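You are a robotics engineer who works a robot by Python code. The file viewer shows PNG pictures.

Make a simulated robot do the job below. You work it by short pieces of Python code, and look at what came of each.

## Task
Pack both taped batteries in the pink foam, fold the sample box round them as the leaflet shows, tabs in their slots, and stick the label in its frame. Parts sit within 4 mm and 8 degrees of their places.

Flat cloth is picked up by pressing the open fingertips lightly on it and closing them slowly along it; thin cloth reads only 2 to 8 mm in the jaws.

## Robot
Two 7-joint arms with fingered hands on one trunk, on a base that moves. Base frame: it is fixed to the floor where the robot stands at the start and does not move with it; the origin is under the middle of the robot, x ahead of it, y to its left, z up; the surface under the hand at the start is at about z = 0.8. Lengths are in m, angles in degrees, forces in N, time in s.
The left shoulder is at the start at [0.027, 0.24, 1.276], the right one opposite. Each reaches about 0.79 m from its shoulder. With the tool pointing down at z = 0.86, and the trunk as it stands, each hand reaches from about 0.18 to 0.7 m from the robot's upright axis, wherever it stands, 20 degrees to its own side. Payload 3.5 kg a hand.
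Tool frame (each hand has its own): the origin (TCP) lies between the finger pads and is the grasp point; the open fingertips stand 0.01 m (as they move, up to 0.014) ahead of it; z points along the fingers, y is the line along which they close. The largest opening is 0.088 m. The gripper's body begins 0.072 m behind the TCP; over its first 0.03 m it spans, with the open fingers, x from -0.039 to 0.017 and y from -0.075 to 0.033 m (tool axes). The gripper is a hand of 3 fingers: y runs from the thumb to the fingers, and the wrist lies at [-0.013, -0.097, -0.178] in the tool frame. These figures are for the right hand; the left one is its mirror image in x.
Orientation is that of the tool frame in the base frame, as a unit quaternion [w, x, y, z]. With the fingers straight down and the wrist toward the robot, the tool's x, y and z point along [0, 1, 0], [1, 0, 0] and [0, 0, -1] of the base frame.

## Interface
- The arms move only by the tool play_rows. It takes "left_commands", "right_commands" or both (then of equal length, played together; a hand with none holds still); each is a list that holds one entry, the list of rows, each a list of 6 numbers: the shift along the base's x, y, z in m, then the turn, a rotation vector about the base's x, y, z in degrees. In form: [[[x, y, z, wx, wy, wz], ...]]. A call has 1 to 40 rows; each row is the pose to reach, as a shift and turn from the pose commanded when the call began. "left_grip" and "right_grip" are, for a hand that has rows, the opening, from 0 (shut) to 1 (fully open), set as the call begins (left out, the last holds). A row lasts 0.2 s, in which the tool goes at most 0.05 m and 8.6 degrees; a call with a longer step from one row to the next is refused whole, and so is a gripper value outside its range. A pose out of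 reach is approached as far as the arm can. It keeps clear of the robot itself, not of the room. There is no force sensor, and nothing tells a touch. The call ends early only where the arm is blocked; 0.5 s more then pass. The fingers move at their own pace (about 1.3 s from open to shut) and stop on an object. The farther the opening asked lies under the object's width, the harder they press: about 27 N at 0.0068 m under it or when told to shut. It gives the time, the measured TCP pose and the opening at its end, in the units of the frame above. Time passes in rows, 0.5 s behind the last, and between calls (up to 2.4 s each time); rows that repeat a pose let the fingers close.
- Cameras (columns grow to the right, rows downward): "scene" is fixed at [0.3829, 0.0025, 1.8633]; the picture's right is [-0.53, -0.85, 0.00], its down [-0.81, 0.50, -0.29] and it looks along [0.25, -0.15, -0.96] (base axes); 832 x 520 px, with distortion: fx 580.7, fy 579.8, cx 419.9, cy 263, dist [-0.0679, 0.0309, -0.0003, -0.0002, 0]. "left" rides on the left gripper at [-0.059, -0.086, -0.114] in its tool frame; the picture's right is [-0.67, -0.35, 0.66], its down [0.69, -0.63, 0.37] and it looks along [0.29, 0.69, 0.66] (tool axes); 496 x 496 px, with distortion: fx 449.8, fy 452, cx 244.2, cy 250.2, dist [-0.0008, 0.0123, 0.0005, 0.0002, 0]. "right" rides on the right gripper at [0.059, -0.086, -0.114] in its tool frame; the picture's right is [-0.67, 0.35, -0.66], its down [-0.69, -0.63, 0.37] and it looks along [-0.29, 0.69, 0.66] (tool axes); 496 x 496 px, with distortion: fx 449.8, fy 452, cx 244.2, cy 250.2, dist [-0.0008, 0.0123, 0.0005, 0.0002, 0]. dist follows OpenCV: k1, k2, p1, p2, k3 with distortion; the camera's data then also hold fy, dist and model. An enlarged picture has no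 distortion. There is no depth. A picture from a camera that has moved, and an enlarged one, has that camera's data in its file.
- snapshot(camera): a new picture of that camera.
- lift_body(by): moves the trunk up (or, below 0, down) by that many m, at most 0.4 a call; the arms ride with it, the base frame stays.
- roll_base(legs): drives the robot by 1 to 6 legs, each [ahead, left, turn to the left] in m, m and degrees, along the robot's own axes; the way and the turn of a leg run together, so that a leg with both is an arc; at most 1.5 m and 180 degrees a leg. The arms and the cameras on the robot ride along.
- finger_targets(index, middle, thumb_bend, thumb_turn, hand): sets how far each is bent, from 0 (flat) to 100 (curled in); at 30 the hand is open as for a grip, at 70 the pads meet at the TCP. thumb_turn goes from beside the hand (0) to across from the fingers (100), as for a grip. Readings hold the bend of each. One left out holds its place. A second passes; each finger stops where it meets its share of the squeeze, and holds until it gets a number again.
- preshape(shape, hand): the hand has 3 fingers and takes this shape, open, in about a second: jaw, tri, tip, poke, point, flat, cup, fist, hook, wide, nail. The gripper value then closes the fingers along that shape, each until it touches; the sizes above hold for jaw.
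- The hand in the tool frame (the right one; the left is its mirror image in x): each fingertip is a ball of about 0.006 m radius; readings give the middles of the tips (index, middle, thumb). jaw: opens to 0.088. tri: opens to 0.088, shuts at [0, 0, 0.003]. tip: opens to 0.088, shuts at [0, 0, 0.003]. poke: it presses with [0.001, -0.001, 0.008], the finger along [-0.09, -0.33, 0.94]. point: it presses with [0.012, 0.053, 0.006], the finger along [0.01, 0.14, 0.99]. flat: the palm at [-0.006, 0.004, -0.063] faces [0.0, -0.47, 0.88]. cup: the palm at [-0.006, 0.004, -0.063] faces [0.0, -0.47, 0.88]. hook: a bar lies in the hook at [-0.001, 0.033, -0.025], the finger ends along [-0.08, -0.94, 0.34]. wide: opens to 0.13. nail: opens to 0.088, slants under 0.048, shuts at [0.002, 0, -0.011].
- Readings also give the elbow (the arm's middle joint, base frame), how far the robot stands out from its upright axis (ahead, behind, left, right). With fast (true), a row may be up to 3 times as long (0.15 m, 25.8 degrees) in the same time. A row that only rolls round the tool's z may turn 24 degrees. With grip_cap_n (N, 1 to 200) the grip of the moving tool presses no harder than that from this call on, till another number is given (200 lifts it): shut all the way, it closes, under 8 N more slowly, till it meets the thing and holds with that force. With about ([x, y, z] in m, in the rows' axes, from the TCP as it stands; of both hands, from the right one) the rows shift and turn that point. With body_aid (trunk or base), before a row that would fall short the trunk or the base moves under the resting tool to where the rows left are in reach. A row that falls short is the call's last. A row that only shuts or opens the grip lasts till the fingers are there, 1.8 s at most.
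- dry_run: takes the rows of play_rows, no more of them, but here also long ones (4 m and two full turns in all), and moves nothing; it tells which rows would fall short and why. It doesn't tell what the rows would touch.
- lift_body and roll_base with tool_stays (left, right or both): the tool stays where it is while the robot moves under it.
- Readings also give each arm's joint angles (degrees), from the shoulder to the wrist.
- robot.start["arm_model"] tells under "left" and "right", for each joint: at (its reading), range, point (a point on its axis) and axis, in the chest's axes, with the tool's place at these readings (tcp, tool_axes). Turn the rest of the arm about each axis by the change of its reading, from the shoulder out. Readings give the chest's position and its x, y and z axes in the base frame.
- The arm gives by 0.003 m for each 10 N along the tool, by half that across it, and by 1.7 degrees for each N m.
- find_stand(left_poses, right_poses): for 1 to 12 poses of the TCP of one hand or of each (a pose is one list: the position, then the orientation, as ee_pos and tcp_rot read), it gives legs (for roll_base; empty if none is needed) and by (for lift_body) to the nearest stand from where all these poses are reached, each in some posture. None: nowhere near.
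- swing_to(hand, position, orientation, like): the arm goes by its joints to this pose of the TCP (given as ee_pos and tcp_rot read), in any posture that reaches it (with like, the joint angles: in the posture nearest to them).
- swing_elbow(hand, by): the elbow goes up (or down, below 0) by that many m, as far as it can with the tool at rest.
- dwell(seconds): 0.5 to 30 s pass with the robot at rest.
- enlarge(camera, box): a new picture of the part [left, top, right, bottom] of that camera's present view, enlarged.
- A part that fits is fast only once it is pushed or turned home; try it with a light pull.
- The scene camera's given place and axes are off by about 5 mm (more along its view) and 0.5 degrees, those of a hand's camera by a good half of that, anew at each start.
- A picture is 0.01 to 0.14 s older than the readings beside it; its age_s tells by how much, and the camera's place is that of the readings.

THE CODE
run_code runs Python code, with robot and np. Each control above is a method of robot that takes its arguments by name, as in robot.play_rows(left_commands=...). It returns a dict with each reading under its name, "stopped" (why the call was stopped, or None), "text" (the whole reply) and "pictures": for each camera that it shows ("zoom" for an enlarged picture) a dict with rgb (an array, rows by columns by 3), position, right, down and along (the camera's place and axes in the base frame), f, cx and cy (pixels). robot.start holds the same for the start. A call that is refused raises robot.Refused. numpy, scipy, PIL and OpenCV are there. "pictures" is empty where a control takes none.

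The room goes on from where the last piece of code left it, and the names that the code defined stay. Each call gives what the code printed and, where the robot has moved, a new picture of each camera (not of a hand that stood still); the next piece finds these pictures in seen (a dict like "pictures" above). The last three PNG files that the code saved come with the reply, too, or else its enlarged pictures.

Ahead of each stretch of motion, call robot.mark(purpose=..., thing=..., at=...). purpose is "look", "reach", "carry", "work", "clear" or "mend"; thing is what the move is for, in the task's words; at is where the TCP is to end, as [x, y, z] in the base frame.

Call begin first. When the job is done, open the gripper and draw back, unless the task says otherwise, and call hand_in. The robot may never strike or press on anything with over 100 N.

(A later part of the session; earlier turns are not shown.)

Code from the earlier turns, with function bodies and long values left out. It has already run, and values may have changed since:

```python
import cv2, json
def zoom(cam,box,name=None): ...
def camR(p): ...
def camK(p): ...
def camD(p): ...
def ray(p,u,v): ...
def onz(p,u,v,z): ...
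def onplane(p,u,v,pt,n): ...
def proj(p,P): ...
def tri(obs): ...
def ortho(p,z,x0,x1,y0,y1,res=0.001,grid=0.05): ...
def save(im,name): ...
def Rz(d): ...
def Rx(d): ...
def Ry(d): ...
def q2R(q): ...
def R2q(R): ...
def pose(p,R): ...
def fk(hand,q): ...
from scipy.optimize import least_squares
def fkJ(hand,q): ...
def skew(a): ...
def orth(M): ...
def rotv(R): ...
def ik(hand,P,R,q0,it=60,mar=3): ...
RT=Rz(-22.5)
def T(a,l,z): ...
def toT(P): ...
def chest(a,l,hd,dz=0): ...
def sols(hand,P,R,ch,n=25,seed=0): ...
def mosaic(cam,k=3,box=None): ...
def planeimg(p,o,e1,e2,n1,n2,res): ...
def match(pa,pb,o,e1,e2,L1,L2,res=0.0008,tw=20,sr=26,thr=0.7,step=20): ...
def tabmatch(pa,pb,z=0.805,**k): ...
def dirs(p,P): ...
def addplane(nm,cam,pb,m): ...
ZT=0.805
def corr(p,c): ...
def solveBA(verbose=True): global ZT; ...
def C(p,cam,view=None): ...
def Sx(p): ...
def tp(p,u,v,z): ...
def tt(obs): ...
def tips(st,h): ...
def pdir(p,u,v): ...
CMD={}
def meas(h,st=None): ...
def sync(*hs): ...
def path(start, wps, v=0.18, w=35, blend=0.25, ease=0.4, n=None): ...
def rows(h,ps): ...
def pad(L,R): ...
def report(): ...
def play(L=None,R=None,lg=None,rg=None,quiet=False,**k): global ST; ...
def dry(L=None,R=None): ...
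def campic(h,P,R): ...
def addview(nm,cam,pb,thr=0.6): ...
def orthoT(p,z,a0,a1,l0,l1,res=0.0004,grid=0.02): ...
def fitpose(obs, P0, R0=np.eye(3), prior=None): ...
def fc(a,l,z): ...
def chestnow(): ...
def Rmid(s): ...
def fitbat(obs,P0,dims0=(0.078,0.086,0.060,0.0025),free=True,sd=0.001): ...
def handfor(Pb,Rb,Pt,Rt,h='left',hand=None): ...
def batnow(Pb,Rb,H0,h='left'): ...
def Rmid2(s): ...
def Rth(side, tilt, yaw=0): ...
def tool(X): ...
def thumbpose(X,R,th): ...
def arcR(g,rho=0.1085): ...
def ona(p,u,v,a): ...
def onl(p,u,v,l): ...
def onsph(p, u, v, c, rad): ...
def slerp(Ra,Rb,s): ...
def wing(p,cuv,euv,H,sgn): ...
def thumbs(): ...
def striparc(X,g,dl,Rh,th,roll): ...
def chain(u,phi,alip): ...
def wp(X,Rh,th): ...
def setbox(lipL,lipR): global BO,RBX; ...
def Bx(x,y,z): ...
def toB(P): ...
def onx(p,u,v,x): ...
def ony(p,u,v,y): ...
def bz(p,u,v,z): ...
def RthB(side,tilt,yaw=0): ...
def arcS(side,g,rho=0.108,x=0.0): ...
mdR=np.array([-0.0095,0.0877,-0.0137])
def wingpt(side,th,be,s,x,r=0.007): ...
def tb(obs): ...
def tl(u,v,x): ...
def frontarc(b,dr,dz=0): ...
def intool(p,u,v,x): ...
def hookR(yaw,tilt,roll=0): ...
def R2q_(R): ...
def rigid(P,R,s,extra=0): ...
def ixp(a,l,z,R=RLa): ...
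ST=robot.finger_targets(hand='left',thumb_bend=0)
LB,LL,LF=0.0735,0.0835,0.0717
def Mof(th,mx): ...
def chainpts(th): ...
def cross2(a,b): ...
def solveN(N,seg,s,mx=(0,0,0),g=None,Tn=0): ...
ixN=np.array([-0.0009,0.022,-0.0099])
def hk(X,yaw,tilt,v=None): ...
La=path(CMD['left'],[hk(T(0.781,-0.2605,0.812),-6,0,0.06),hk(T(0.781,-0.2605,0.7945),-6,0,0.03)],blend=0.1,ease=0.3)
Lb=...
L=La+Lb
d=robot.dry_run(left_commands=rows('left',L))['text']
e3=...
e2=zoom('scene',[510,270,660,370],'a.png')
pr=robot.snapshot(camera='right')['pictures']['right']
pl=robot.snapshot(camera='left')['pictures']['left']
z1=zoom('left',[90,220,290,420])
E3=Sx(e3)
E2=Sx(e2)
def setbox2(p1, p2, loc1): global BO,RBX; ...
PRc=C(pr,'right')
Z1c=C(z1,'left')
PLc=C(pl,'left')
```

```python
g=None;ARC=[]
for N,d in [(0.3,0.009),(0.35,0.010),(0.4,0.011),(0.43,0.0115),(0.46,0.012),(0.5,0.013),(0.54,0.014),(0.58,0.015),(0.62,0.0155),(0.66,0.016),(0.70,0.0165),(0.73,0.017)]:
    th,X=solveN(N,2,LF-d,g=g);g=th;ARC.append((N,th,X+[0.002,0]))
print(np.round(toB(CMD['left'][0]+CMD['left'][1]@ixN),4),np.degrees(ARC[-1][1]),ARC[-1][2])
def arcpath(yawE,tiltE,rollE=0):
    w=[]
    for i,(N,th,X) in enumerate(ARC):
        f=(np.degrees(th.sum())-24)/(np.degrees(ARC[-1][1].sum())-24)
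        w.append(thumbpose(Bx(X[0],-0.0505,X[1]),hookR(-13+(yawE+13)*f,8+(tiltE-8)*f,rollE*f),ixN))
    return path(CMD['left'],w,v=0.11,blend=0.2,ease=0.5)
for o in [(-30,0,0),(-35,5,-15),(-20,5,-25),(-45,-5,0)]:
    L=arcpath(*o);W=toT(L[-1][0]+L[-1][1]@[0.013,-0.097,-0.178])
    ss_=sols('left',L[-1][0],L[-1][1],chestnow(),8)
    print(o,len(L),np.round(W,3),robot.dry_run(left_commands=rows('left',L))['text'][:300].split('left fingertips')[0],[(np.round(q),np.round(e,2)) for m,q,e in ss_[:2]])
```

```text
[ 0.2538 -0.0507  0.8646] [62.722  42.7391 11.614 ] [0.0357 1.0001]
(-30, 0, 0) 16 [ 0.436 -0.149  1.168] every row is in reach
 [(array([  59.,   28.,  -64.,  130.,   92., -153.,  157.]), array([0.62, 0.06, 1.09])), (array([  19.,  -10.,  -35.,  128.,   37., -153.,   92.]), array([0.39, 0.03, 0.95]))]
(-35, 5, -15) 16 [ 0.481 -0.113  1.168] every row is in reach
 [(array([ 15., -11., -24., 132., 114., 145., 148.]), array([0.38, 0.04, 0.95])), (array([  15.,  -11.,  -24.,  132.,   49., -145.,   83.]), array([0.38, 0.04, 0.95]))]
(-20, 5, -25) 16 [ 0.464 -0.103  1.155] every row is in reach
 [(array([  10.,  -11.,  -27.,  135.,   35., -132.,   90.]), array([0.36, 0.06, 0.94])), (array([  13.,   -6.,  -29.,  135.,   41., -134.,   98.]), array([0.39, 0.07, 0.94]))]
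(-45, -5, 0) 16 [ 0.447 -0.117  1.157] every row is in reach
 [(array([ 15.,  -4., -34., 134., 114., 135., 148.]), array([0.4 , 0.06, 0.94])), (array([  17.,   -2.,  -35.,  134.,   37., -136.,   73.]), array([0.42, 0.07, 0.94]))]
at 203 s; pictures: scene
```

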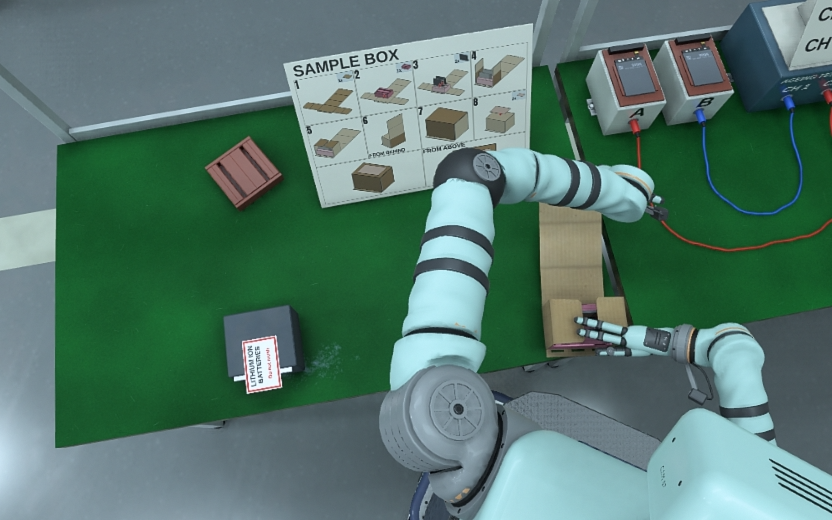

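```python
L=arcpath(-38,0,0)
PR0,RR0=CMD['right'];mt=PR0+RR0@mdR
RR1=RR0@Rx(-5);Rr=path((PR0,RR0),[thumbpose(mt,RR1,mdR)],w=8,ease=0.3)
print(len(Rr),np.round(toB(mt),4))
Lp,Rp_=pad(L,Rr)
d=robot.dry_run(left_commands=rows('left',Lp),right_commands=rows('right',Rp_))['text'];print(d[:100])
if d.startswith('every'):
    robot.mark(purpose='work',thing='sample box back wall (raise it)',at=[float(x) for x in L[-1][0]])
    play(L=L,R=Rr)
    e3=zoom('scene',[480,200,700,370],'a.png')
    for h in ('left','right'): print(h,[np.round(toB(x),4) for x in tips(ST,h)])
```

```text
5 [-0.0004  0.0181  0.8725]
every row is in reach
left fingertips at the last pose, as now bent (base frame): [[0.408, -0.408, 1
["left joints allow a turn about the tool's z of: [70.0, -10.0]", "right joints allow a turn about the tool's z of: [60.0, -110.0]"]
left T [ 0.5149 -0.2049  0.9911] err mm [-0.1  1.8  0.9] deg [-0.  -0.2 -0.2] w 0.1104 bend [64.0, 93.0, 4.0, 0.0] q [96.7, 39.2, -97.7, 133.6, 76.8, -100.2, 149.8] elb [0.65 0.03 1.29]
right T [ 0.4629 -0.2099  0.8229] err mm [ 0.1 -0.9 -0.1] deg [-0.  -0.1 -0.2] w 0.0002 bend [0.0, 0.0, 32.0, 0.0] q [10.5, 14.3, -26.8, 98.0, 97.8, -84.7, -46.7] elb [ 0.11 -0.34  0.94]
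left [array([ 0.0347, -0.0492,  1.0012]), array([ 0.0173, -0.0296,  1.0309]), array([-0.0621, -0.095 ,  1.0651])]
right [array([-0.0216,  0.0157,  0.8773]), array([-0.0006,  0.0171,  0.876 ]), array([-0.0573, -0.0125,  0.8775])]
at 207 s; pictures: scene, right, left, a.png
```

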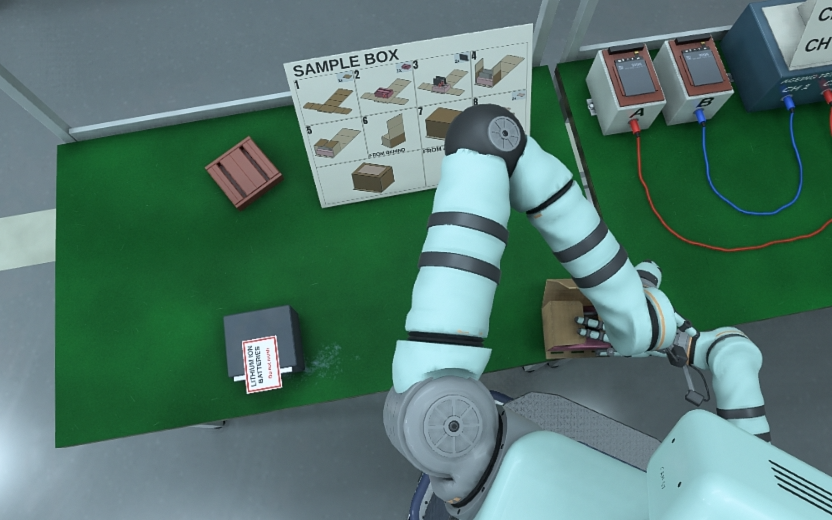

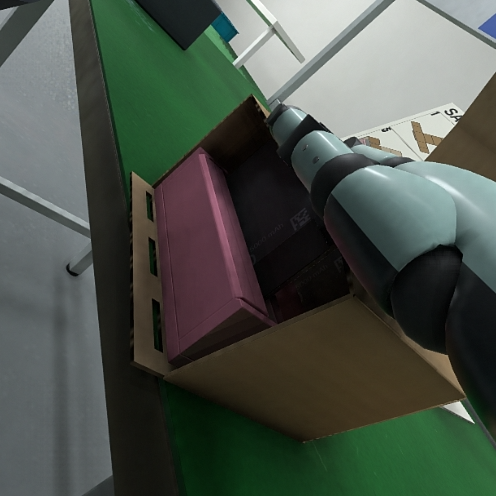

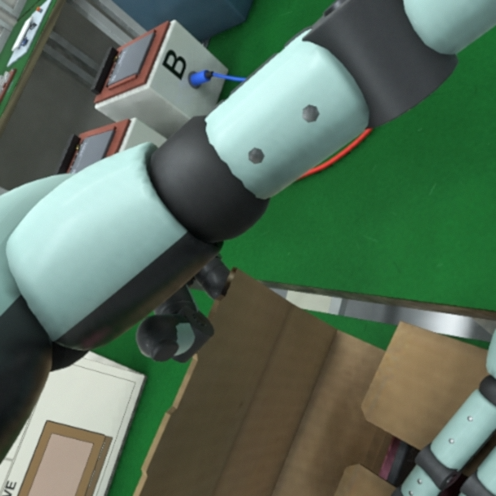

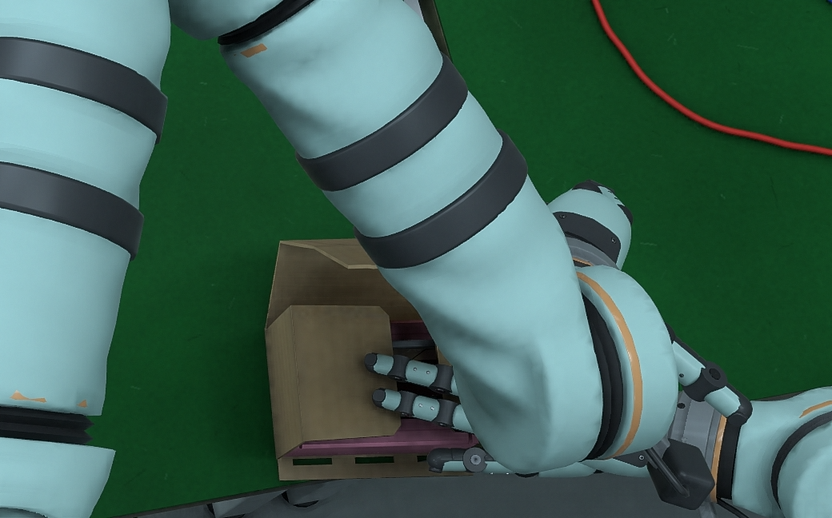

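```python
E3=Sx(e3);PRc=C(seen['right'],'right');PLc=C(seen['left'],'left')
def fitchain(obs,g=(60,40,10)):
    # obs: (pic,u,v,joint index 1..3,y)
    def res(t):
        P,_=chainpts(np.radians(t));return np.concatenate([proj(p,Bx(P[j][0],y,P[j][1]))[0]-[u,v] for p,u,v,j,y in obs])
    r_=least_squares(res,g);return np.round(r_.x,1),np.round(r_.fun,1)
print(fitchain([(E3,280,241,1,0.059),(E3,313,247,2,0.059),(E3,348,266,3,0.059)]))
print(fitchain([(PLc,338,329,1,-0.059),(PLc,293,305,2,-0.059),(PLc,235,268,3,-0.059)]))
print('right wall top front',np.round(onx(PRc,352,294,-0.04),4),'rear',np.round(onx(PRc,462,398,0.04),4),'left wall top',np.round(onx(PRc,252,96,-0.04),4))
print('lip R',np.round(bz(PRc,131,364,0.8032),4),'lip L',np.round(bz(PRc,131,172,0.8032),4),np.round(bz(E3,280,479,0.8032),4))
print('flap L',np.round(bz(E3,291,305,0.8735),4),np.round(bz(E3,301,441,0.8735),4),'R',np.round(bz(PLc,400,322,0.871),4),np.round(bz(PLc,362,402,0.872),4))
```

```text
(array([58.5, 50.2,  4.2]), array([ 2.7, -2.7,  3.6, -0.1,  2.8,  0. ]))
(array([60.1, 49. ,  3.5]), array([-1.4, -3.3,  1.9, -4.7,  2.1, -5.3]))
right wall top front [-0.04   -0.0719  0.8685] rear [ 0.04   -0.073   0.8677] left wall top [-0.04    0.0624  0.8708]
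lip R [-0.057  -0.06    0.8032] lip L [-0.0567  0.0563  0.8032] [-0.0551  0.0597  0.8032]
flap L [0.0367 0.0596 0.8735] [-0.0429  0.061   0.8735] R [ 0.0373 -0.0735  0.871 ] [ 0.0406 -0.0254  0.872 ]
at 207 s; pictures: none, as the robot has not moved
```

```python
BO=Bx(-0.0025,0,0)
def sideR(sig,p=20,yaw=0,side=1):
    s_,p_=np.radians(sig),np.radians(p)
    z=np.array([0,-side*np.cos(p_),-np.sin(p_)]);dn=np.array([0,side*np.sin(p_),-np.cos(p_)])
    y=np.cos(s_)*np.array([1,0,0])+np.sin(s_)*dn
    return RBX@Rz(yaw)@np.stack([np.cross(y,z),y,z],1)
thTop=np.radians([59.3,49.5,4]);thRest=np.radians([20,16.5,0])
def ballat(th,seg,s,r=0.0069):
    P,ph=chainpts(th);u=np.array([np.cos(ph[seg]),np.sin(ph[seg])]);n=np.array([-u[1],u[0]]);return P[seg]+s*u-r*n
print(ballat(thTop,2,LF-0.0137,0.0088),toB(CMD['left'][0]+CMD['left'][1]@ixN))
R_top=CMD['left'][1];RS0=sideR(12,22)
w=[]
for lam in np.linspace(0.9,0.0,10):
    X=ballat(thRest+lam*(thTop-thRest),2,LF-(0.007+0.0067*lam),0.0069+0.002*lam)
    y=-0.0505+0.128*(1-lam)**1.3
    w.append(thumbpose(Bx(X[0],y,X[1]),slerp(R_top,RS0,0.3*(1-lam)),ixN))
Ppre=Bx(0.185,0.115,0.868)
w.append((Bx(0.20,0.115,0.91),slerp(R_top,RS0,0.6)));w.append((Ppre,RS0))
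L=path(CMD['left'],w,v=0.13,w=38,blend=0.2,ease=0.5)
for P,R in L: print(np.round(toB(P+R@ixN),3),np.round(toB(P+R@[0.0066,-0.0031,-0.0398]),3),np.round(toB(P+R@[-0.085,-0.04,-0.06]),3))
print(robot.dry_run(left_commands=rows('left',L))['text'][:400])
print([(np.round(q),np.round(e,2)) for m,q,e in sols('left',Ppre,RS0,chestnow(),12)[:4]])
```

```text
[0.0373 1.0015] [ 0.0382 -0.0505  1.0001]
[ 0.043 -0.049  1.001] [ 0.025 -0.03   1.031] [-0.053 -0.09   1.052]
[ 0.058 -0.044  1.003] [ 0.04  -0.024  1.032] [-0.037 -0.085  1.055]
[ 0.08  -0.035  1.003] [ 0.062 -0.015  1.032] [-0.013 -0.076  1.058]
[ 0.103 -0.024  1.   ] [ 0.085 -0.003  1.028] [ 0.011 -0.065  1.057]
[ 0.125 -0.012  0.994] [0.107 0.01  1.022] [ 0.035 -0.053  1.054]
[0.146 0.001 0.986] [0.128 0.024 1.013] [ 0.057 -0.039  1.049]
[0.165 0.015 0.976] [0.147 0.037 1.003] [ 0.078 -0.026  1.041]
[0.183 0.028 0.963] [0.165 0.052 0.99 ] [ 0.098 -0.011  1.031]
[0.2   0.042 0.95 ] [0.181 0.066 0.976] [0.116 0.003 1.02 ]
[0.215 0.056 0.934] [0.196 0.081 0.96 ] [0.132 0.018 1.007]
[0.227 0.071 0.919] [0.208 0.096 0.944] [0.147 0.034 0.993]
[0.231 0.085 0.912] [0.212 0.111 0.936] [0.154 0.05  0.992]
[0.228 0.098 0.914] [0.209 0.125 0.936] [0.157 0.067 1.   ]
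[0.225 0.11  0.916] [0.204 0.138 0.935] [0.159 0.085 1.008]
[0.221 0.118 0.912] [0.2   0.147 0.929] [0.161 0.099 1.009]
[0.218 0.121 0.901] [0.195 0.15  0.916] [0.162 0.109 1.002]
[0.214 0.123 0.889] [0.19  0.152 0.902] [0.163 0.119 0.993]
[0.21  0.124 0.878] [0.185 0.153 0.889] [0.164 0.128 0.984]
[0.208 0.125 0.871] [0.182 0.154 0.88 ] [0.164 0.134 0.978]
[0.207 0.126 0.868] [0.181 0.154 0.878] [0.164 0.136 0.975]
every row is in reach
left fingertips at the last pose, as now bent (base frame): [[0.641, -0.339, 0.87], [0.633, -0.301, 0.879], [0.617, -0.299, 0.986]]
[(array([ -0.,  54., -29., 107.,  10., -14., 129.]), array([0.49, 0.33, 1.04])), (array([  -8.,   28.,   -4.,  106., -134.,   34., -135.]), array([0.4 , 0.28, 0.96])), (array([  -8.,   33.,   -8.,  106., -135.,   29., -127.]), array([0.42, 0.3 , 0.97])), (array([  -8.,   13.,    8.,  106., -137.,   50., -154.]), array([0.37, 0.22, 0.94]))]
at 207 s; pictures: scene
```

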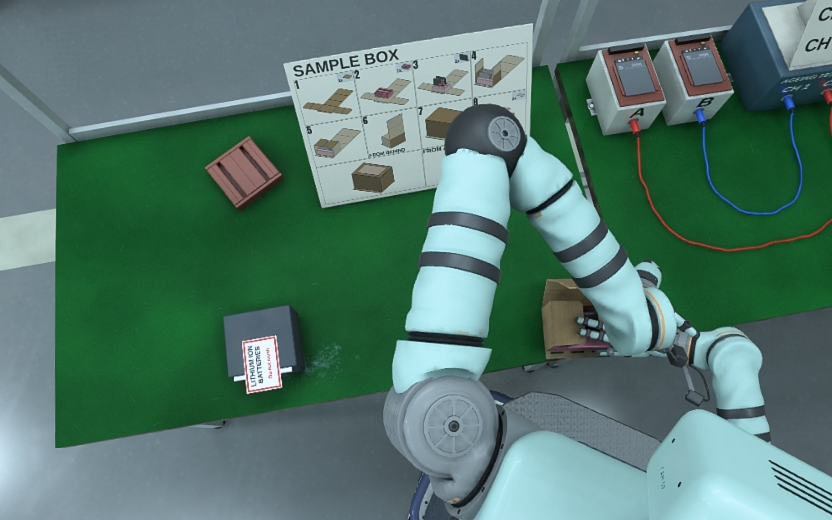

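```python
robot.mark(purpose='reach',thing='sample box lid (new hold from the left side)',at=[float(x) for x in Ppre])
play(L=L,grip_cap_n=200,quiet=True)
if not ST['stopped']:
    ST=robot.preshape(shape='wide',hand='left')
report();print(ST['left_fingertips'])
e3=zoom('scene',[480,180,700,370],'a.png')
for h in ('left','right'): print(h,[np.round(toB(x),4) for x in tips(ST,h)])
```

```text
["left joints allow a turn about the tool's z of: [360.0, -140.0]"]
left T [ 0.7003 -0.0759  0.8717] err mm [0.8 0.6 3.7] deg [-0.  -0.2  0.2] w 0.1069 bend [13.0, 19.0, 0.0, 84.0] q [2.3, 57.9, -34.5, 107.9, -9.5, -15.2, 153.0] elb [0.51 0.34 1.05]
right T [ 0.4648 -0.2083  0.8248] err mm [2.  0.7 1.8] deg [ 0.1 -0.1 -0.2] w 0.0804 bend [0.0, 0.0, 32.0, 0.0] q [10.6, 14.3, -26.7, 97.8, 98.0, -84.7, -46.8] elb [ 0.11 -0.34  0.94]
[[-0.0065, 0.0701, -0.0115], [0.0101, 0.0664, -0.0085], [-0.0083, -0.0711, -0.0124]]
left [array([0.2556, 0.1297, 0.8686]), array([0.2486, 0.1327, 0.8531]), array([0.1178, 0.1183, 0.8973])]
right [array([-0.0174,  0.0169,  0.8781]), array([0.0046, 0.0188, 0.8735]), array([-0.0531, -0.0107,  0.8795])]
at 213 s; pictures: scene, right, left, a.png
```

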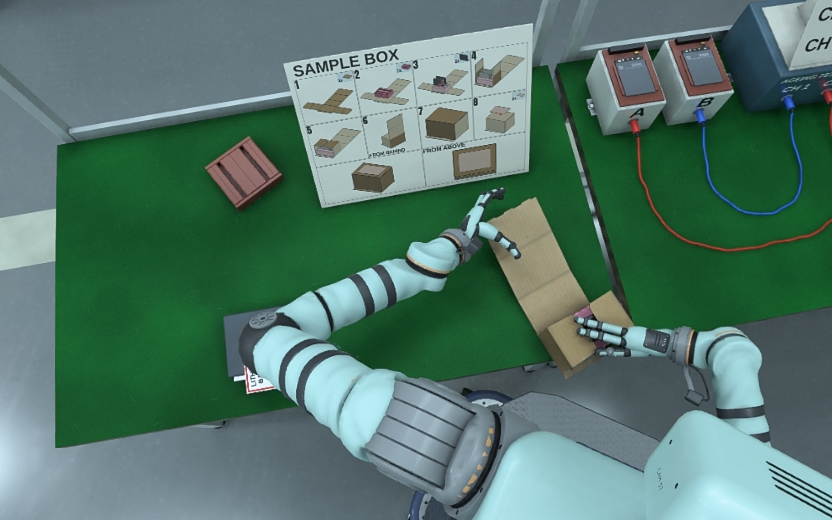

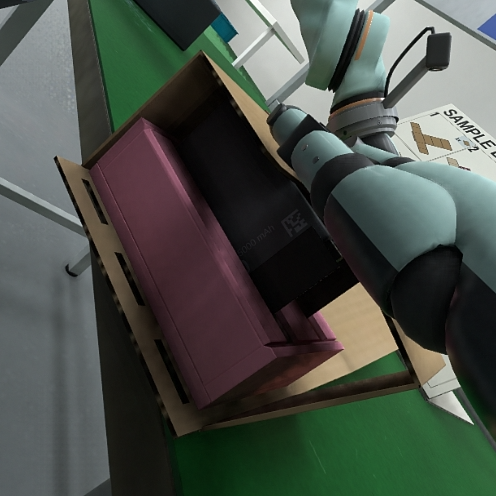

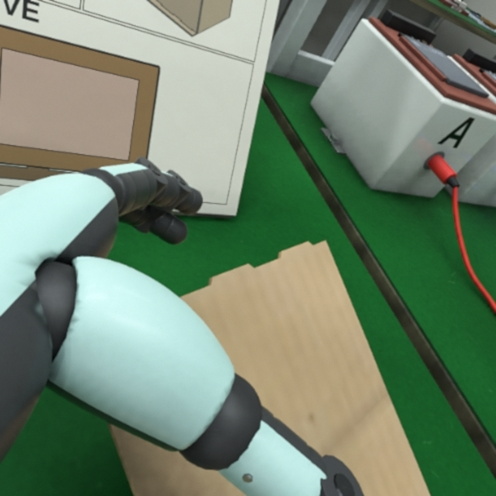

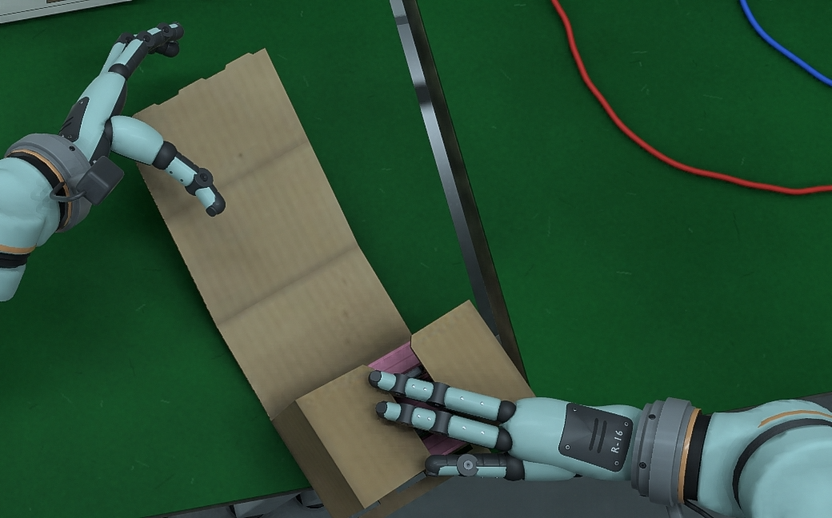

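```python
e2=zoom('scene',[520,270,670,390],'a.png')
e4=zoom('scene',[440,175,580,285],'b.png')
pr=robot.snapshot(camera='right')['pictures']['right'];pl=robot.snapshot(camera='left')['pictures']['left']
z3=zoom('right',[150,260,490,496],'c.png')
```

```text
at 213 s; pictures: a.png, b.png, c.png
```

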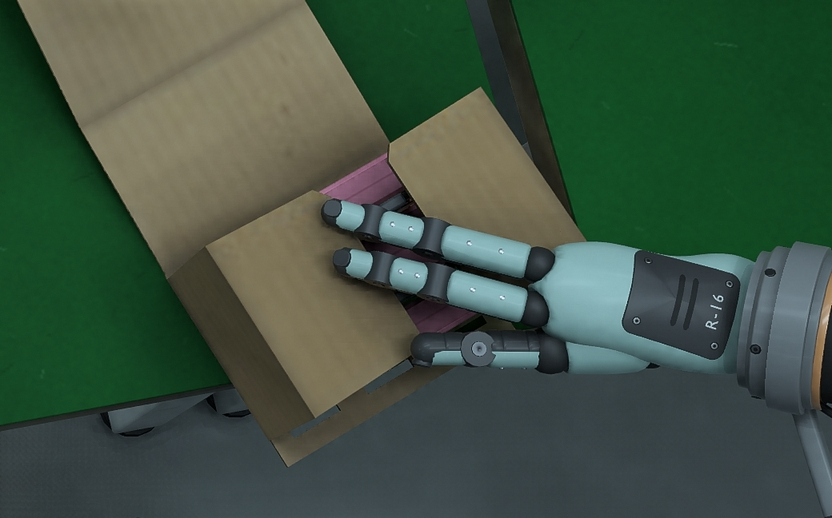

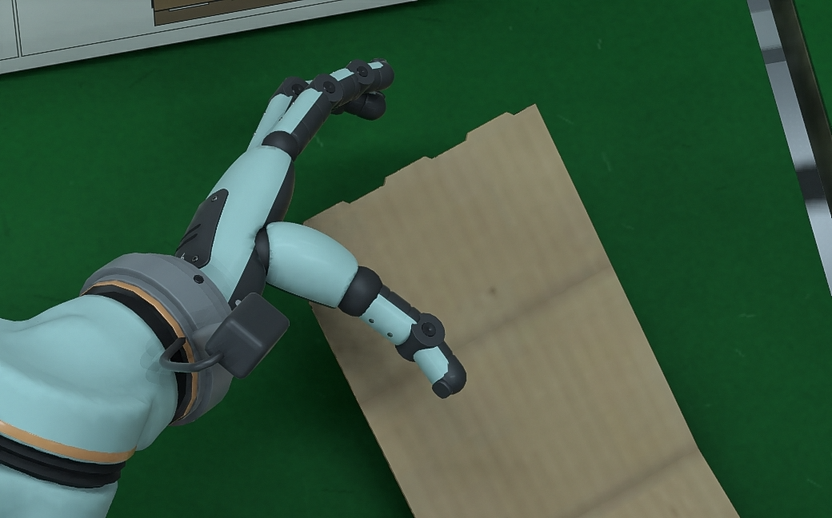

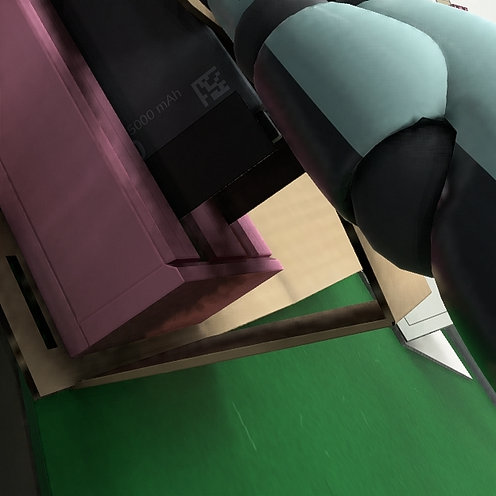

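```python
E2=Sx(e2);E4=Sx(e4);PRc=C(pr,'right');PLc=C(pl,'left');Z3=C(z3,'right')
def modelpt(par,kind,*a):
    ca,cl,yaw,pit,rol,dz,t1,t2,t3,wl,wr=par[:11]
    if kind=='base': v=np.array([a[0],a[1],0.8032])
    if kind=='ch':
        P,_=chainpts(np.radians([t1,t2,t3]));v=np.array([P[a[0]][0],a[1],P[a[0]][1]+0.0005])
    if kind=='wall':
        w_=np.radians(wl if a[1]>0 else wr);v=np.array([a[0],np.sign(a[1])*(0.0595+0.0705*np.cos(w_)),0.8024+0.0705*np.sin(w_)])
    v=v-[0,0,ZT]
    return T(ca,cl,ZT+dz)+RT@Rz(yaw)@Ry(pit)@Rx(rol)@v
def fitbox(obs,g,free=None):
    g=np.array(g,float);idx=list(range(len(g))) if free is None else free
    def full(x):
        p=g.copy();p[idx]=x;return p
    def res(x):
        p=full(x);out=[]
        for pic,u,v,*m in obs:
            X=modelpt(p,*m);d=np.linalg.norm(X-pic['position']);out+=list((proj(pic,X)[0]-[u,v])/pic['f']*d*1000)
        return np.r_[out,(p[idx]-g[idx])*0.01]
    r_=least_squares(res,g[idx],x_scale=np.array([.001,.001,1,1,1,.001,1,1,1,1,1])[idx]);return full(r_.x),np.round(r_.fun[:2*len(obs)].reshape(-1,2),1)
obs=[(E2,288,466,'base',-0.0528,0.059),(E2,166,279,'ch',0,0.059),(E2,82,127,'ch',1,0.059),(E2,206,246,'wall',0.04,1),(E2,316,418,'wall',-0.04,1),(E2,481,88,'wall',0.04,-1),
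(E4,535,104,'ch',3,-0.059),(E4,303,223,'ch',3,0.059),(E4,614,266,'ch',2,-0.059),(E4,697,447,'ch',1,-0.059),
(PRc,57,157,'base',-0.0528,0.059),(PRc,178,435,'base',-0.0528,-0.059),(PRc,204,52,'wall',-0.04,1),(PRc,416,387,'wall',-0.04,-1),(Z3,360,271,'ch',1,-0.059),(PLc,327,241,'ch',3,-0.059)]
par,rs=fitbox(obs,[0.49,-0.16,15,0,0,0,10,5,0,90,78]);print(np.round(par,4));print(rs)
for nm,m in dict(lipL=('base',-0.0528,0.059),lipR=('base',-0.0528,-0.059),rearL=('ch',0,0.059),rearR=('ch',0,-0.059),farL=('ch',3,0.059),farR=('ch',3,-0.059),fcL=('ch',2,0.059)).items(): print(nm,np.round(toT(modelpt(par,*m)),4))
for h in ('left','right'): print(h,[np.round(toT(x),4) for x in tips(ST,h)])
print('table edge',[np.round(tp(E2,*uv,ZT),4) for uv in [(5,423),(230,383)]])
```

```text
[  0.4859  -0.161   20.4263  -2.2948   0.9904   0.      24.8753 -20.6494  20.7541  92.8183  72.8819]
[[-2.9 -1. ]
 [-1.3 -3.3]
 [ 5.9 -0.9]
 [ 1.3 -0.6]
 [ 0.5  0.3]
 [ 0.2 -0.4]
 [ 1.6 -1.7]
 [-8.   5.4]
 [-1.9 -1.7]
 [ 9.3 -1.8]
 [ 1.5 -1.3]
 [-0.6 -0.5]
 [-0.8 -1.8]
 [-0.4 -0.2]
 [-7.8 -0.1]
 [ 1.7 -1.5]]
lipL [ 0.4158 -0.1242  0.8021]
lipR [ 0.457  -0.2348  0.8001]
rearL [ 0.5036 -0.0915  0.8056]
rearR [ 0.5449 -0.202   0.8036]
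farL [ 0.7028 -0.0186  0.8815]
farR [ 0.744  -0.1291  0.8794]
fcL [ 0.6429 -0.0403  0.8486]
left [array([ 0.7714, -0.0713,  0.8686]), array([ 0.7648, -0.0674,  0.8531]), array([ 0.6333, -0.0642,  0.8973])]
right [array([ 0.4857, -0.1467,  0.8781]), array([ 0.5078, -0.1478,  0.8735]), array([ 0.4467, -0.1693,  0.8795])]
table edge [array([ 0.451 , -0.0119,  0.8015]), array([ 0.4526, -0.1104,  0.8015])]
at 213 s; pictures: none, as the robot has not moved
```

```python
obs2=[o for i,o in enumerate(obs) if i not in (7,14)]
par,rs=fitbox(obs2,par);print(np.round(par,4));print(rs.tolist())
def drawbox(pic,par,im=None):
    im=np.ascontiguousarray(pic['rgb']).copy() if im is None else im
    polys=[[('base',-0.0528,0.059),('base',-0.0528,-0.059),('ch',0,-0.059),('ch',0,0.059)]]+[[('ch',j,0.059),('ch',j,-0.059),('ch',j+1,-0.059),('ch',j+1,0.059)] for j in range(3)]
    polys+=[[('base',-0.04,s*0.059),('wall',-0.04,s),('wall',0.04,s),('base',0.04,s*0.059)] for s in (1,-1)]
    for pg in polys:
        uv=proj(pic,np.array([modelpt(par,*m) for m in pg]))
        if np.abs(uv).max()<5000: cv2.polylines(im,[np.round(uv*8).astype(np.int32)],True,(255,255,0),1,cv2.LINE_AA,3)
    return im
save(drawbox(Sx(e3),par),'a.png');save(np.hstack([drawbox(PRc,par),drawbox(PLc,par)]),'b.png')
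print(tt([(E4,535,104),(PLc,327,241)]))
```

```text
[ 0.4844 -0.1628 20.6911 -0.1442  0.2627 -0.0017  9.4645 16.2601 -3.4571 92.8375 72.7532]
[[-0.6, 0.4], [-0.1, -1.1], [-0.7, 0.8], [0.3, -0.3], [0.4, -0.2], [-0.8, -0.8], [0.4, -0.4], [0.1, -0.7], [0.4, 0.4], [-0.5, -0.7], [-0.4, 0.9], [-1.1, -0.5], [0.9, -0.1], [-0.1, 0.2]]
(array([ 0.7432, -0.1275,  0.8779]), np.float64(0.09))
at 213 s; pictures: a.png, b.png
```

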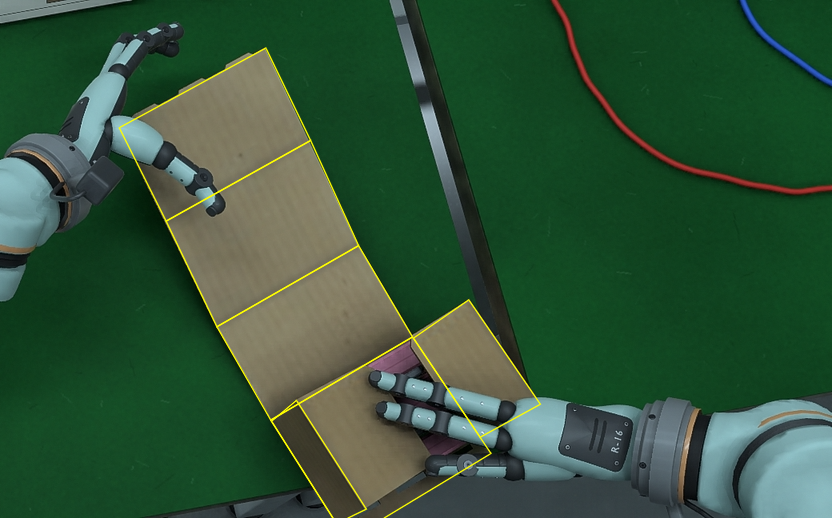

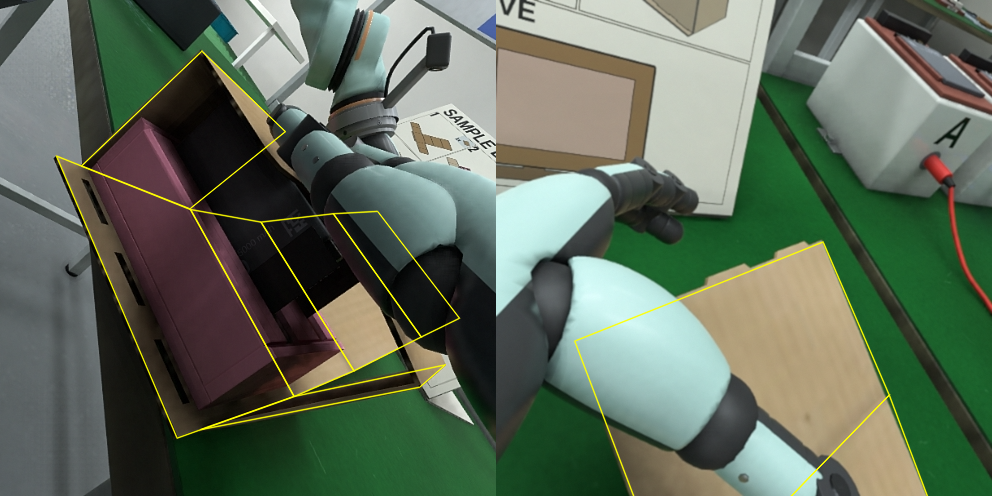

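```python
def setpose(a,l,yaw):
    global BO,RBX
    BO=T(a,l,0);RBX=RT@Rz(yaw)
setpose(par[0],par[1],par[2])
for h in ('left','right'): print(h,[np.round(toB(x),4) for x in tips(ST,h)])
PL0,RLa=CMD['left'];b0=toB(PL0);print(b0)
RP0=sideR(58,15,yaw=8)
Ppre=Bx(0.160,0.108,0.868)
L=path((PL0,RLa),[(Bx(b0[0],b0[1]+0.025,b0[2]+0.06),RLa,0.10),(Bx(0.20,0.115,0.925),slerp(RLa,RP0,0.55)),(Ppre,RP0)],v=0.13,w=38,blend=0.2,ease=0.4)
print(len(L),robot.dry_run(left_commands=rows('left',L))['text'][:400])
print('wrist',toT(Ppre+RP0@[0.013,-0.097,-0.178]),[(np.round(q),np.round(e,2)) for m,q,e in sols('left',Ppre,RP0,chestnow(),12)[:4]])
```

```text
left [array([ 0.3008, -0.0158,  0.8686]), array([ 0.296 , -0.0098,  0.8531]), array([0.1741, 0.0396, 0.8973])]
right [array([0.007 , 0.0146, 0.8781]), array([0.0272, 0.0058, 0.8735]), array([-0.0376,  0.0073,  0.8795])]
[0.2317 0.0048 0.868 ]
15 every row is in reach
left fingertips at the last pose, as now bent (base frame): [[0.587, -0.201, 0.818], [0.573, -0.202, 0.812], [0.515, -0.24, 0.934]]
wrist [0.468  0.0985 0.9869] [(array([ -24.,   41.,  -25.,  135.,    8.,  -64., -163.]), array([0.36, 0.36, 1.01])), (array([ -14.,   56.,  -39.,  136.,    4.,  -68., -140.]), array([0.44, 0.38, 1.05])), (array([  66.,   61., -134.,  136.,    8.,  -98.,  -63.]), array([0.65, 0.21, 1.18])), (array([ 27.,  72., -88., 137., 134.,  83.,  35.]), array([0.58, 0.32, 1.13]))]
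at 213 s; pictures: scene
```

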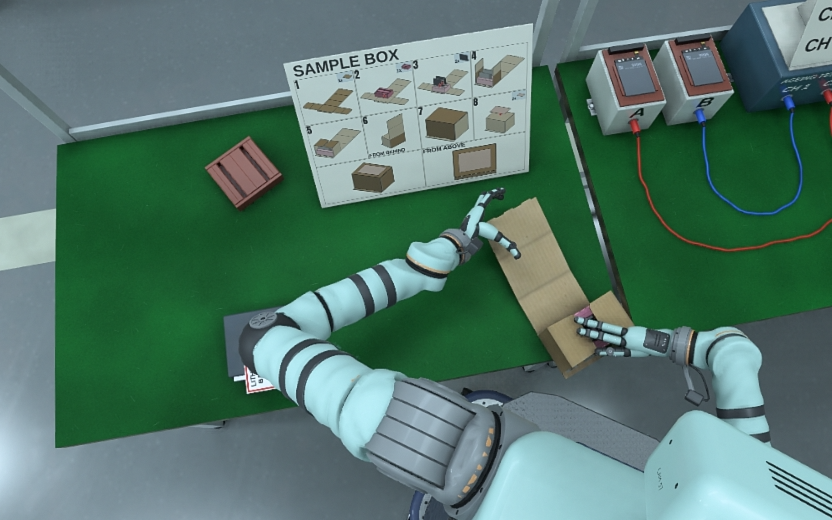

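```python
def pinchR(incl,swing,pitch=0):
    f=np.radians(incl);u=np.array([np.cos(f),0,np.sin(f)]);n=np.array([-np.sin(f),0,np.cos(f)])
    s_=np.radians(swing);z=-np.cos(s_)*np.array([0,1,0])-np.sin(s_)*u;y=-n
    return RBX@Rx(pitch)@np.stack([np.cross(y,z),y,z],1)
RP0=pinchR(36,22,5)
print(np.round(RBX.T@RP0,2))
Ppre=Bx(0.172,0.108,0.877)
L=path((PL0,RLa),[(Bx(b0[0],b0[1]+0.025,b0[2]+0.06),RLa,0.10),(Bx(0.205,0.115,0.925),slerp(RLa,RP0,0.55)),(Ppre,RP0)],v=0.13,w=38,blend=0.2,ease=0.4)
d=robot.dry_run(left_commands=rows('left',L))['text'];print(len(L),d[:100])
print('wrist',toT(Ppre+RP0@[0.013,-0.097,-0.178]),[(np.round(q),np.round(e,2)) for m,q,e in sols('left',Ppre,RP0,chestnow(),12)[:4]])
if d.startswith('every'):
    robot.mark(purpose='mend',thing='sample box (turned and overhanging): reach for its lid',at=[float(x) for x in Ppre])
    play(L=L,lg=0.34)
    print(ST['left_fingertips'])
    e3=zoom('scene',[460,190,680,390],'a.png')
    for h in ('left','right'): print(h,[np.round(toB(x),4) for x in tips(ST,h)])
```

```text
[[-0.75  0.59 -0.3 ]
 [ 0.42  0.07 -0.9 ]
 [-0.51 -0.81 -0.3 ]]
12 every row is in reach
left fingertips at the last pose, as now bent (base frame): [[0.61, -0.22, 0.8
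wrist [0.5387 0.1438 1.002 ] [(array([   7.,   83.,  -58.,  132.,    1.,  -36., -144.]), array([0.54, 0.38, 1.17])), (array([ -17.,  -13.,   26.,  131.,   67., -102.,  107.]), array([0.26, 0.14, 0.94])), (array([ -25.,   46.,   -9.,  130., -158.,   52.,  -62.]), array([0.38, 0.38, 1.04])), (array([  77.,   75., -144.,  131.,  -26.,  -57.,  -85.]), array([0.65, 0.25, 1.25]))]
["left joints allow a turn about the tool's z of: [360.0, -100.0]"]
left T [0.6062 0.0001 0.8785] err mm [-0.9  1.1  1.5] deg [ 0.1 -0.4 -0.1] w 0.0448 bend [50.0, 50.0, 49.0, 100.0] q [-24.3, 52.3, -12.3, 131.3, 45.1, -47.5, 152.0] elb [0.4  0.39 1.06]
right T [ 0.464  -0.2102  0.8241] err mm [ 1.2 -1.2  1.1] deg [-0.  -0.1 -0.2] w 0.0804 bend [0.0, 0.0, 32.0, 0.0] q [10.6, 14.3, -26.7, 97.8, 97.8, -84.7, -46.7] elb [ 0.11 -0.34  0.94]
[[-0.0047, 0.0288, 0.0033], [0.0085, 0.0281, 0.003], [-0.0008, -0.0291, 0.0041]]
left [array([0.1911, 0.1064, 0.8568]), array([0.1809, 0.1122, 0.8507]), array([0.1536, 0.1033, 0.901 ])]
right [array([0.0056, 0.0131, 0.8772]), array([0.0247, 0.0041, 0.8788]), array([-0.039 ,  0.0058,  0.8787])]
at 217 s; pictures: scene, left, a.png
```

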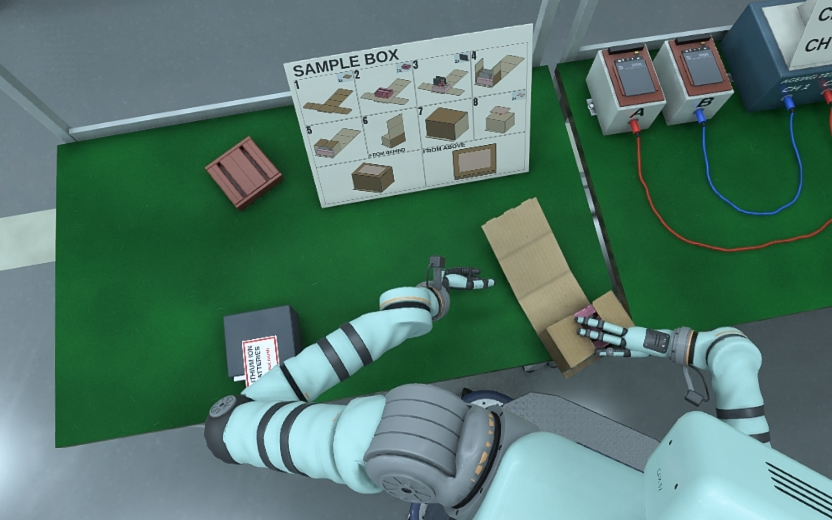

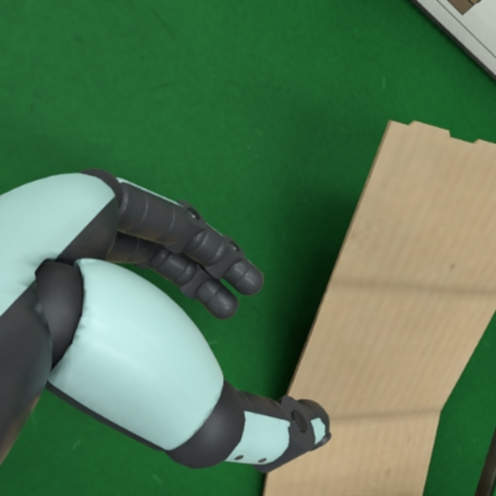

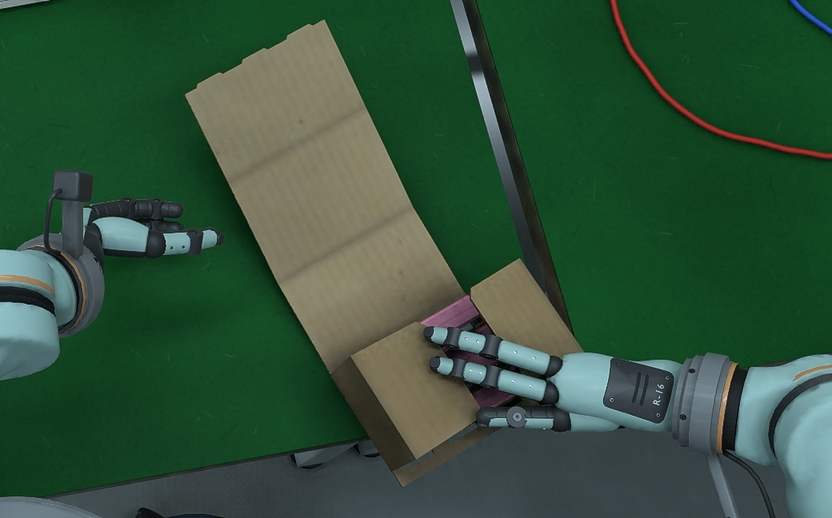

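```python
E3=Sx(e3);PLc=C(seen['left'],'left')
obs=[(E3,401,487,'base',-0.0528,0.059),(E3,330,374,'ch',0,0.059),(E3,279,283,'ch',1,0.059),(E3,413,207,'ch',1,-0.059),(E3,186,95,'ch',3,0.059),(E3,324,20,'ch',3,-0.059),(E3,351,356,'wall',0.04,1),(E3,415,460,'wall',-0.04,1),(E3,521,259,'wall',0.04,-1),
(PLc,390,121,'ch',3,0.059),(PLc,441,410,'ch',1,-0.059),(PLc,329,281,'ch',2,0.059)]
g=par.copy();g[3:6]=0
par,rs=fitbox(obs,g,[0,1,2,6,7,8,9,10]);print(np.round(par,4));print(rs.tolist())
setpose(*par[:3]);P_,ph=chainpts(np.radians(par[6:9]));print(np.round(P_,4),np.degrees(ph))
print(tb([(E3,186,95),(PLc,390,121)]))
```

```text
[ 0.4845 -0.1628 20.3064  0.      0.      0.      8.536  13.4707  2.8202 90.2924 71.4653]
[[0.4, -0.3], [-0.4, -1.7], [-0.6, -0.2], [0.5, -0.5], [-0.6, -1.4], [0.6, -1.5], [-1.0, -0.6], [0.3, -0.6], [-0.7, -1.3], [-0.9, 2.3], [-1.5, 2.9], [-1.4, 1.5]]
[[0.041  0.8024]
 [0.1137 0.8133]
 [0.1911 0.8446]
 [0.2562 0.8747]] [ 8.536  22.0067 24.8269]
(array([0.2557, 0.0601, 0.8774]), 1.8)
at 217 s; pictures: none, as the robot has not moved
```

```python
RP1=pinchR(25,22,8)
nrm=np.array([-np.sin(np.radians(23)),0,np.cos(np.radians(23))])
cpt=np.array([0.171,0.036,0.839])
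fR=np.array(ST['left_fingertips'])
Pa=Bx(*(cpt+0.015*nrm+[0.012,0.040,0.006]));Pb=Bx(*(cpt+0.015*nrm))
for P in (Pa,Pb): print([np.round(toB(P+RP1@t),4) for t in fR],np.round(toB(P+RP1@[0.009,0.046,-0.03]),4))
L=path(CMD['left'],[(Pa,RP1,0.08),(Pb,RP1,0.06)],blend=0.2,ease=0.3)
d=robot.dry_run(left_commands=rows('left',L))['text'];print(len(L),d[:100])
```

```text
[array([0.1921, 0.0747, 0.8336]), array([0.1809, 0.0805, 0.8299]), array([0.1641, 0.0683, 0.884 ])] [0.1992 0.1125 0.8231]
[array([0.1801, 0.0347, 0.8276]), array([0.1689, 0.0405, 0.8239]), array([0.1521, 0.0283, 0.878 ])] [0.1872 0.0725 0.8171]
8 every row is in reach
left fingertips at the last pose, as now bent (base frame): [[0.567, -0.307, 0
at 217 s; pictures: scene
```

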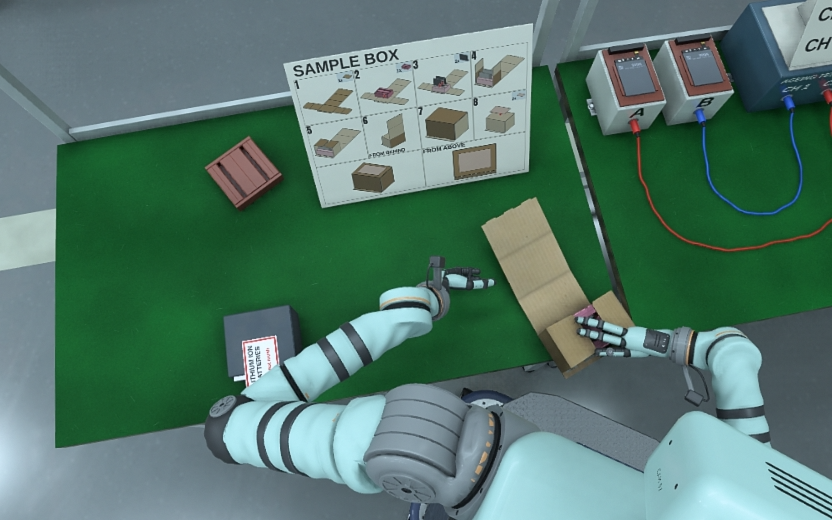

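```python
robot.mark(purpose='mend',thing='sample box lid (pinch its left edge)',at=[float(x) for x in Pb])
play(L=L,quiet=True)
if not ST['stopped']:
    Pc=Bx(*(cpt+0.004*nrm))
    L=path(CMD['left'],[(Pc,RP1)],n=4)
    play(L=L,lg=0.0,grip_cap_n=18)
    print(ST['left_fingertips'])
    e3=zoom('scene',[460,190,680,390],'a.png')
    for h in ('left','right'): print(h,[np.round(toB(x),4) for x in tips(ST,h)])
```

```text
["left joints allow a turn about the tool's z of: [360.0, -30.0]"]
["left joints allow a turn about the tool's z of: [360.0, -90.0]"]
left T [ 0.6321 -0.0693  0.8429] err mm [1.2 0.9 0.2] deg [ 0.4 -0.2 -0.2] w 0.0113 bend [65.0, 65.0, 64.0, 100.0] q [-6.8, 44.0, -19.7, 118.9, 56.9, -59.0, 155.7] elb [0.45 0.32 1.01]
right T [ 0.4642 -0.2105  0.8241] err mm [ 1.4 -1.5  1.1] deg [-0.  -0.1 -0.2] w 0.0 bend [0.0, 0.0, 32.0, 0.0] q [10.6, 14.3, -26.7, 97.7, 97.8, -84.7, -46.8] elb [ 0.11 -0.34  0.94]
[[-0.0046, 0.0113, 0.0025], [0.0093, 0.011, 0.0031], [-0.001, -0.0143, 0.0026]]
left [array([0.1787, 0.0337, 0.8336]), array([0.1668, 0.0391, 0.829 ]), array([0.1647, 0.0319, 0.8553])]
right [array([0.006 , 0.0123, 0.8781]), array([0.0256, 0.0054, 0.877 ]), array([-0.039 ,  0.0053,  0.8787])]
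at 220 s; pictures: scene, right, left, a.png
```

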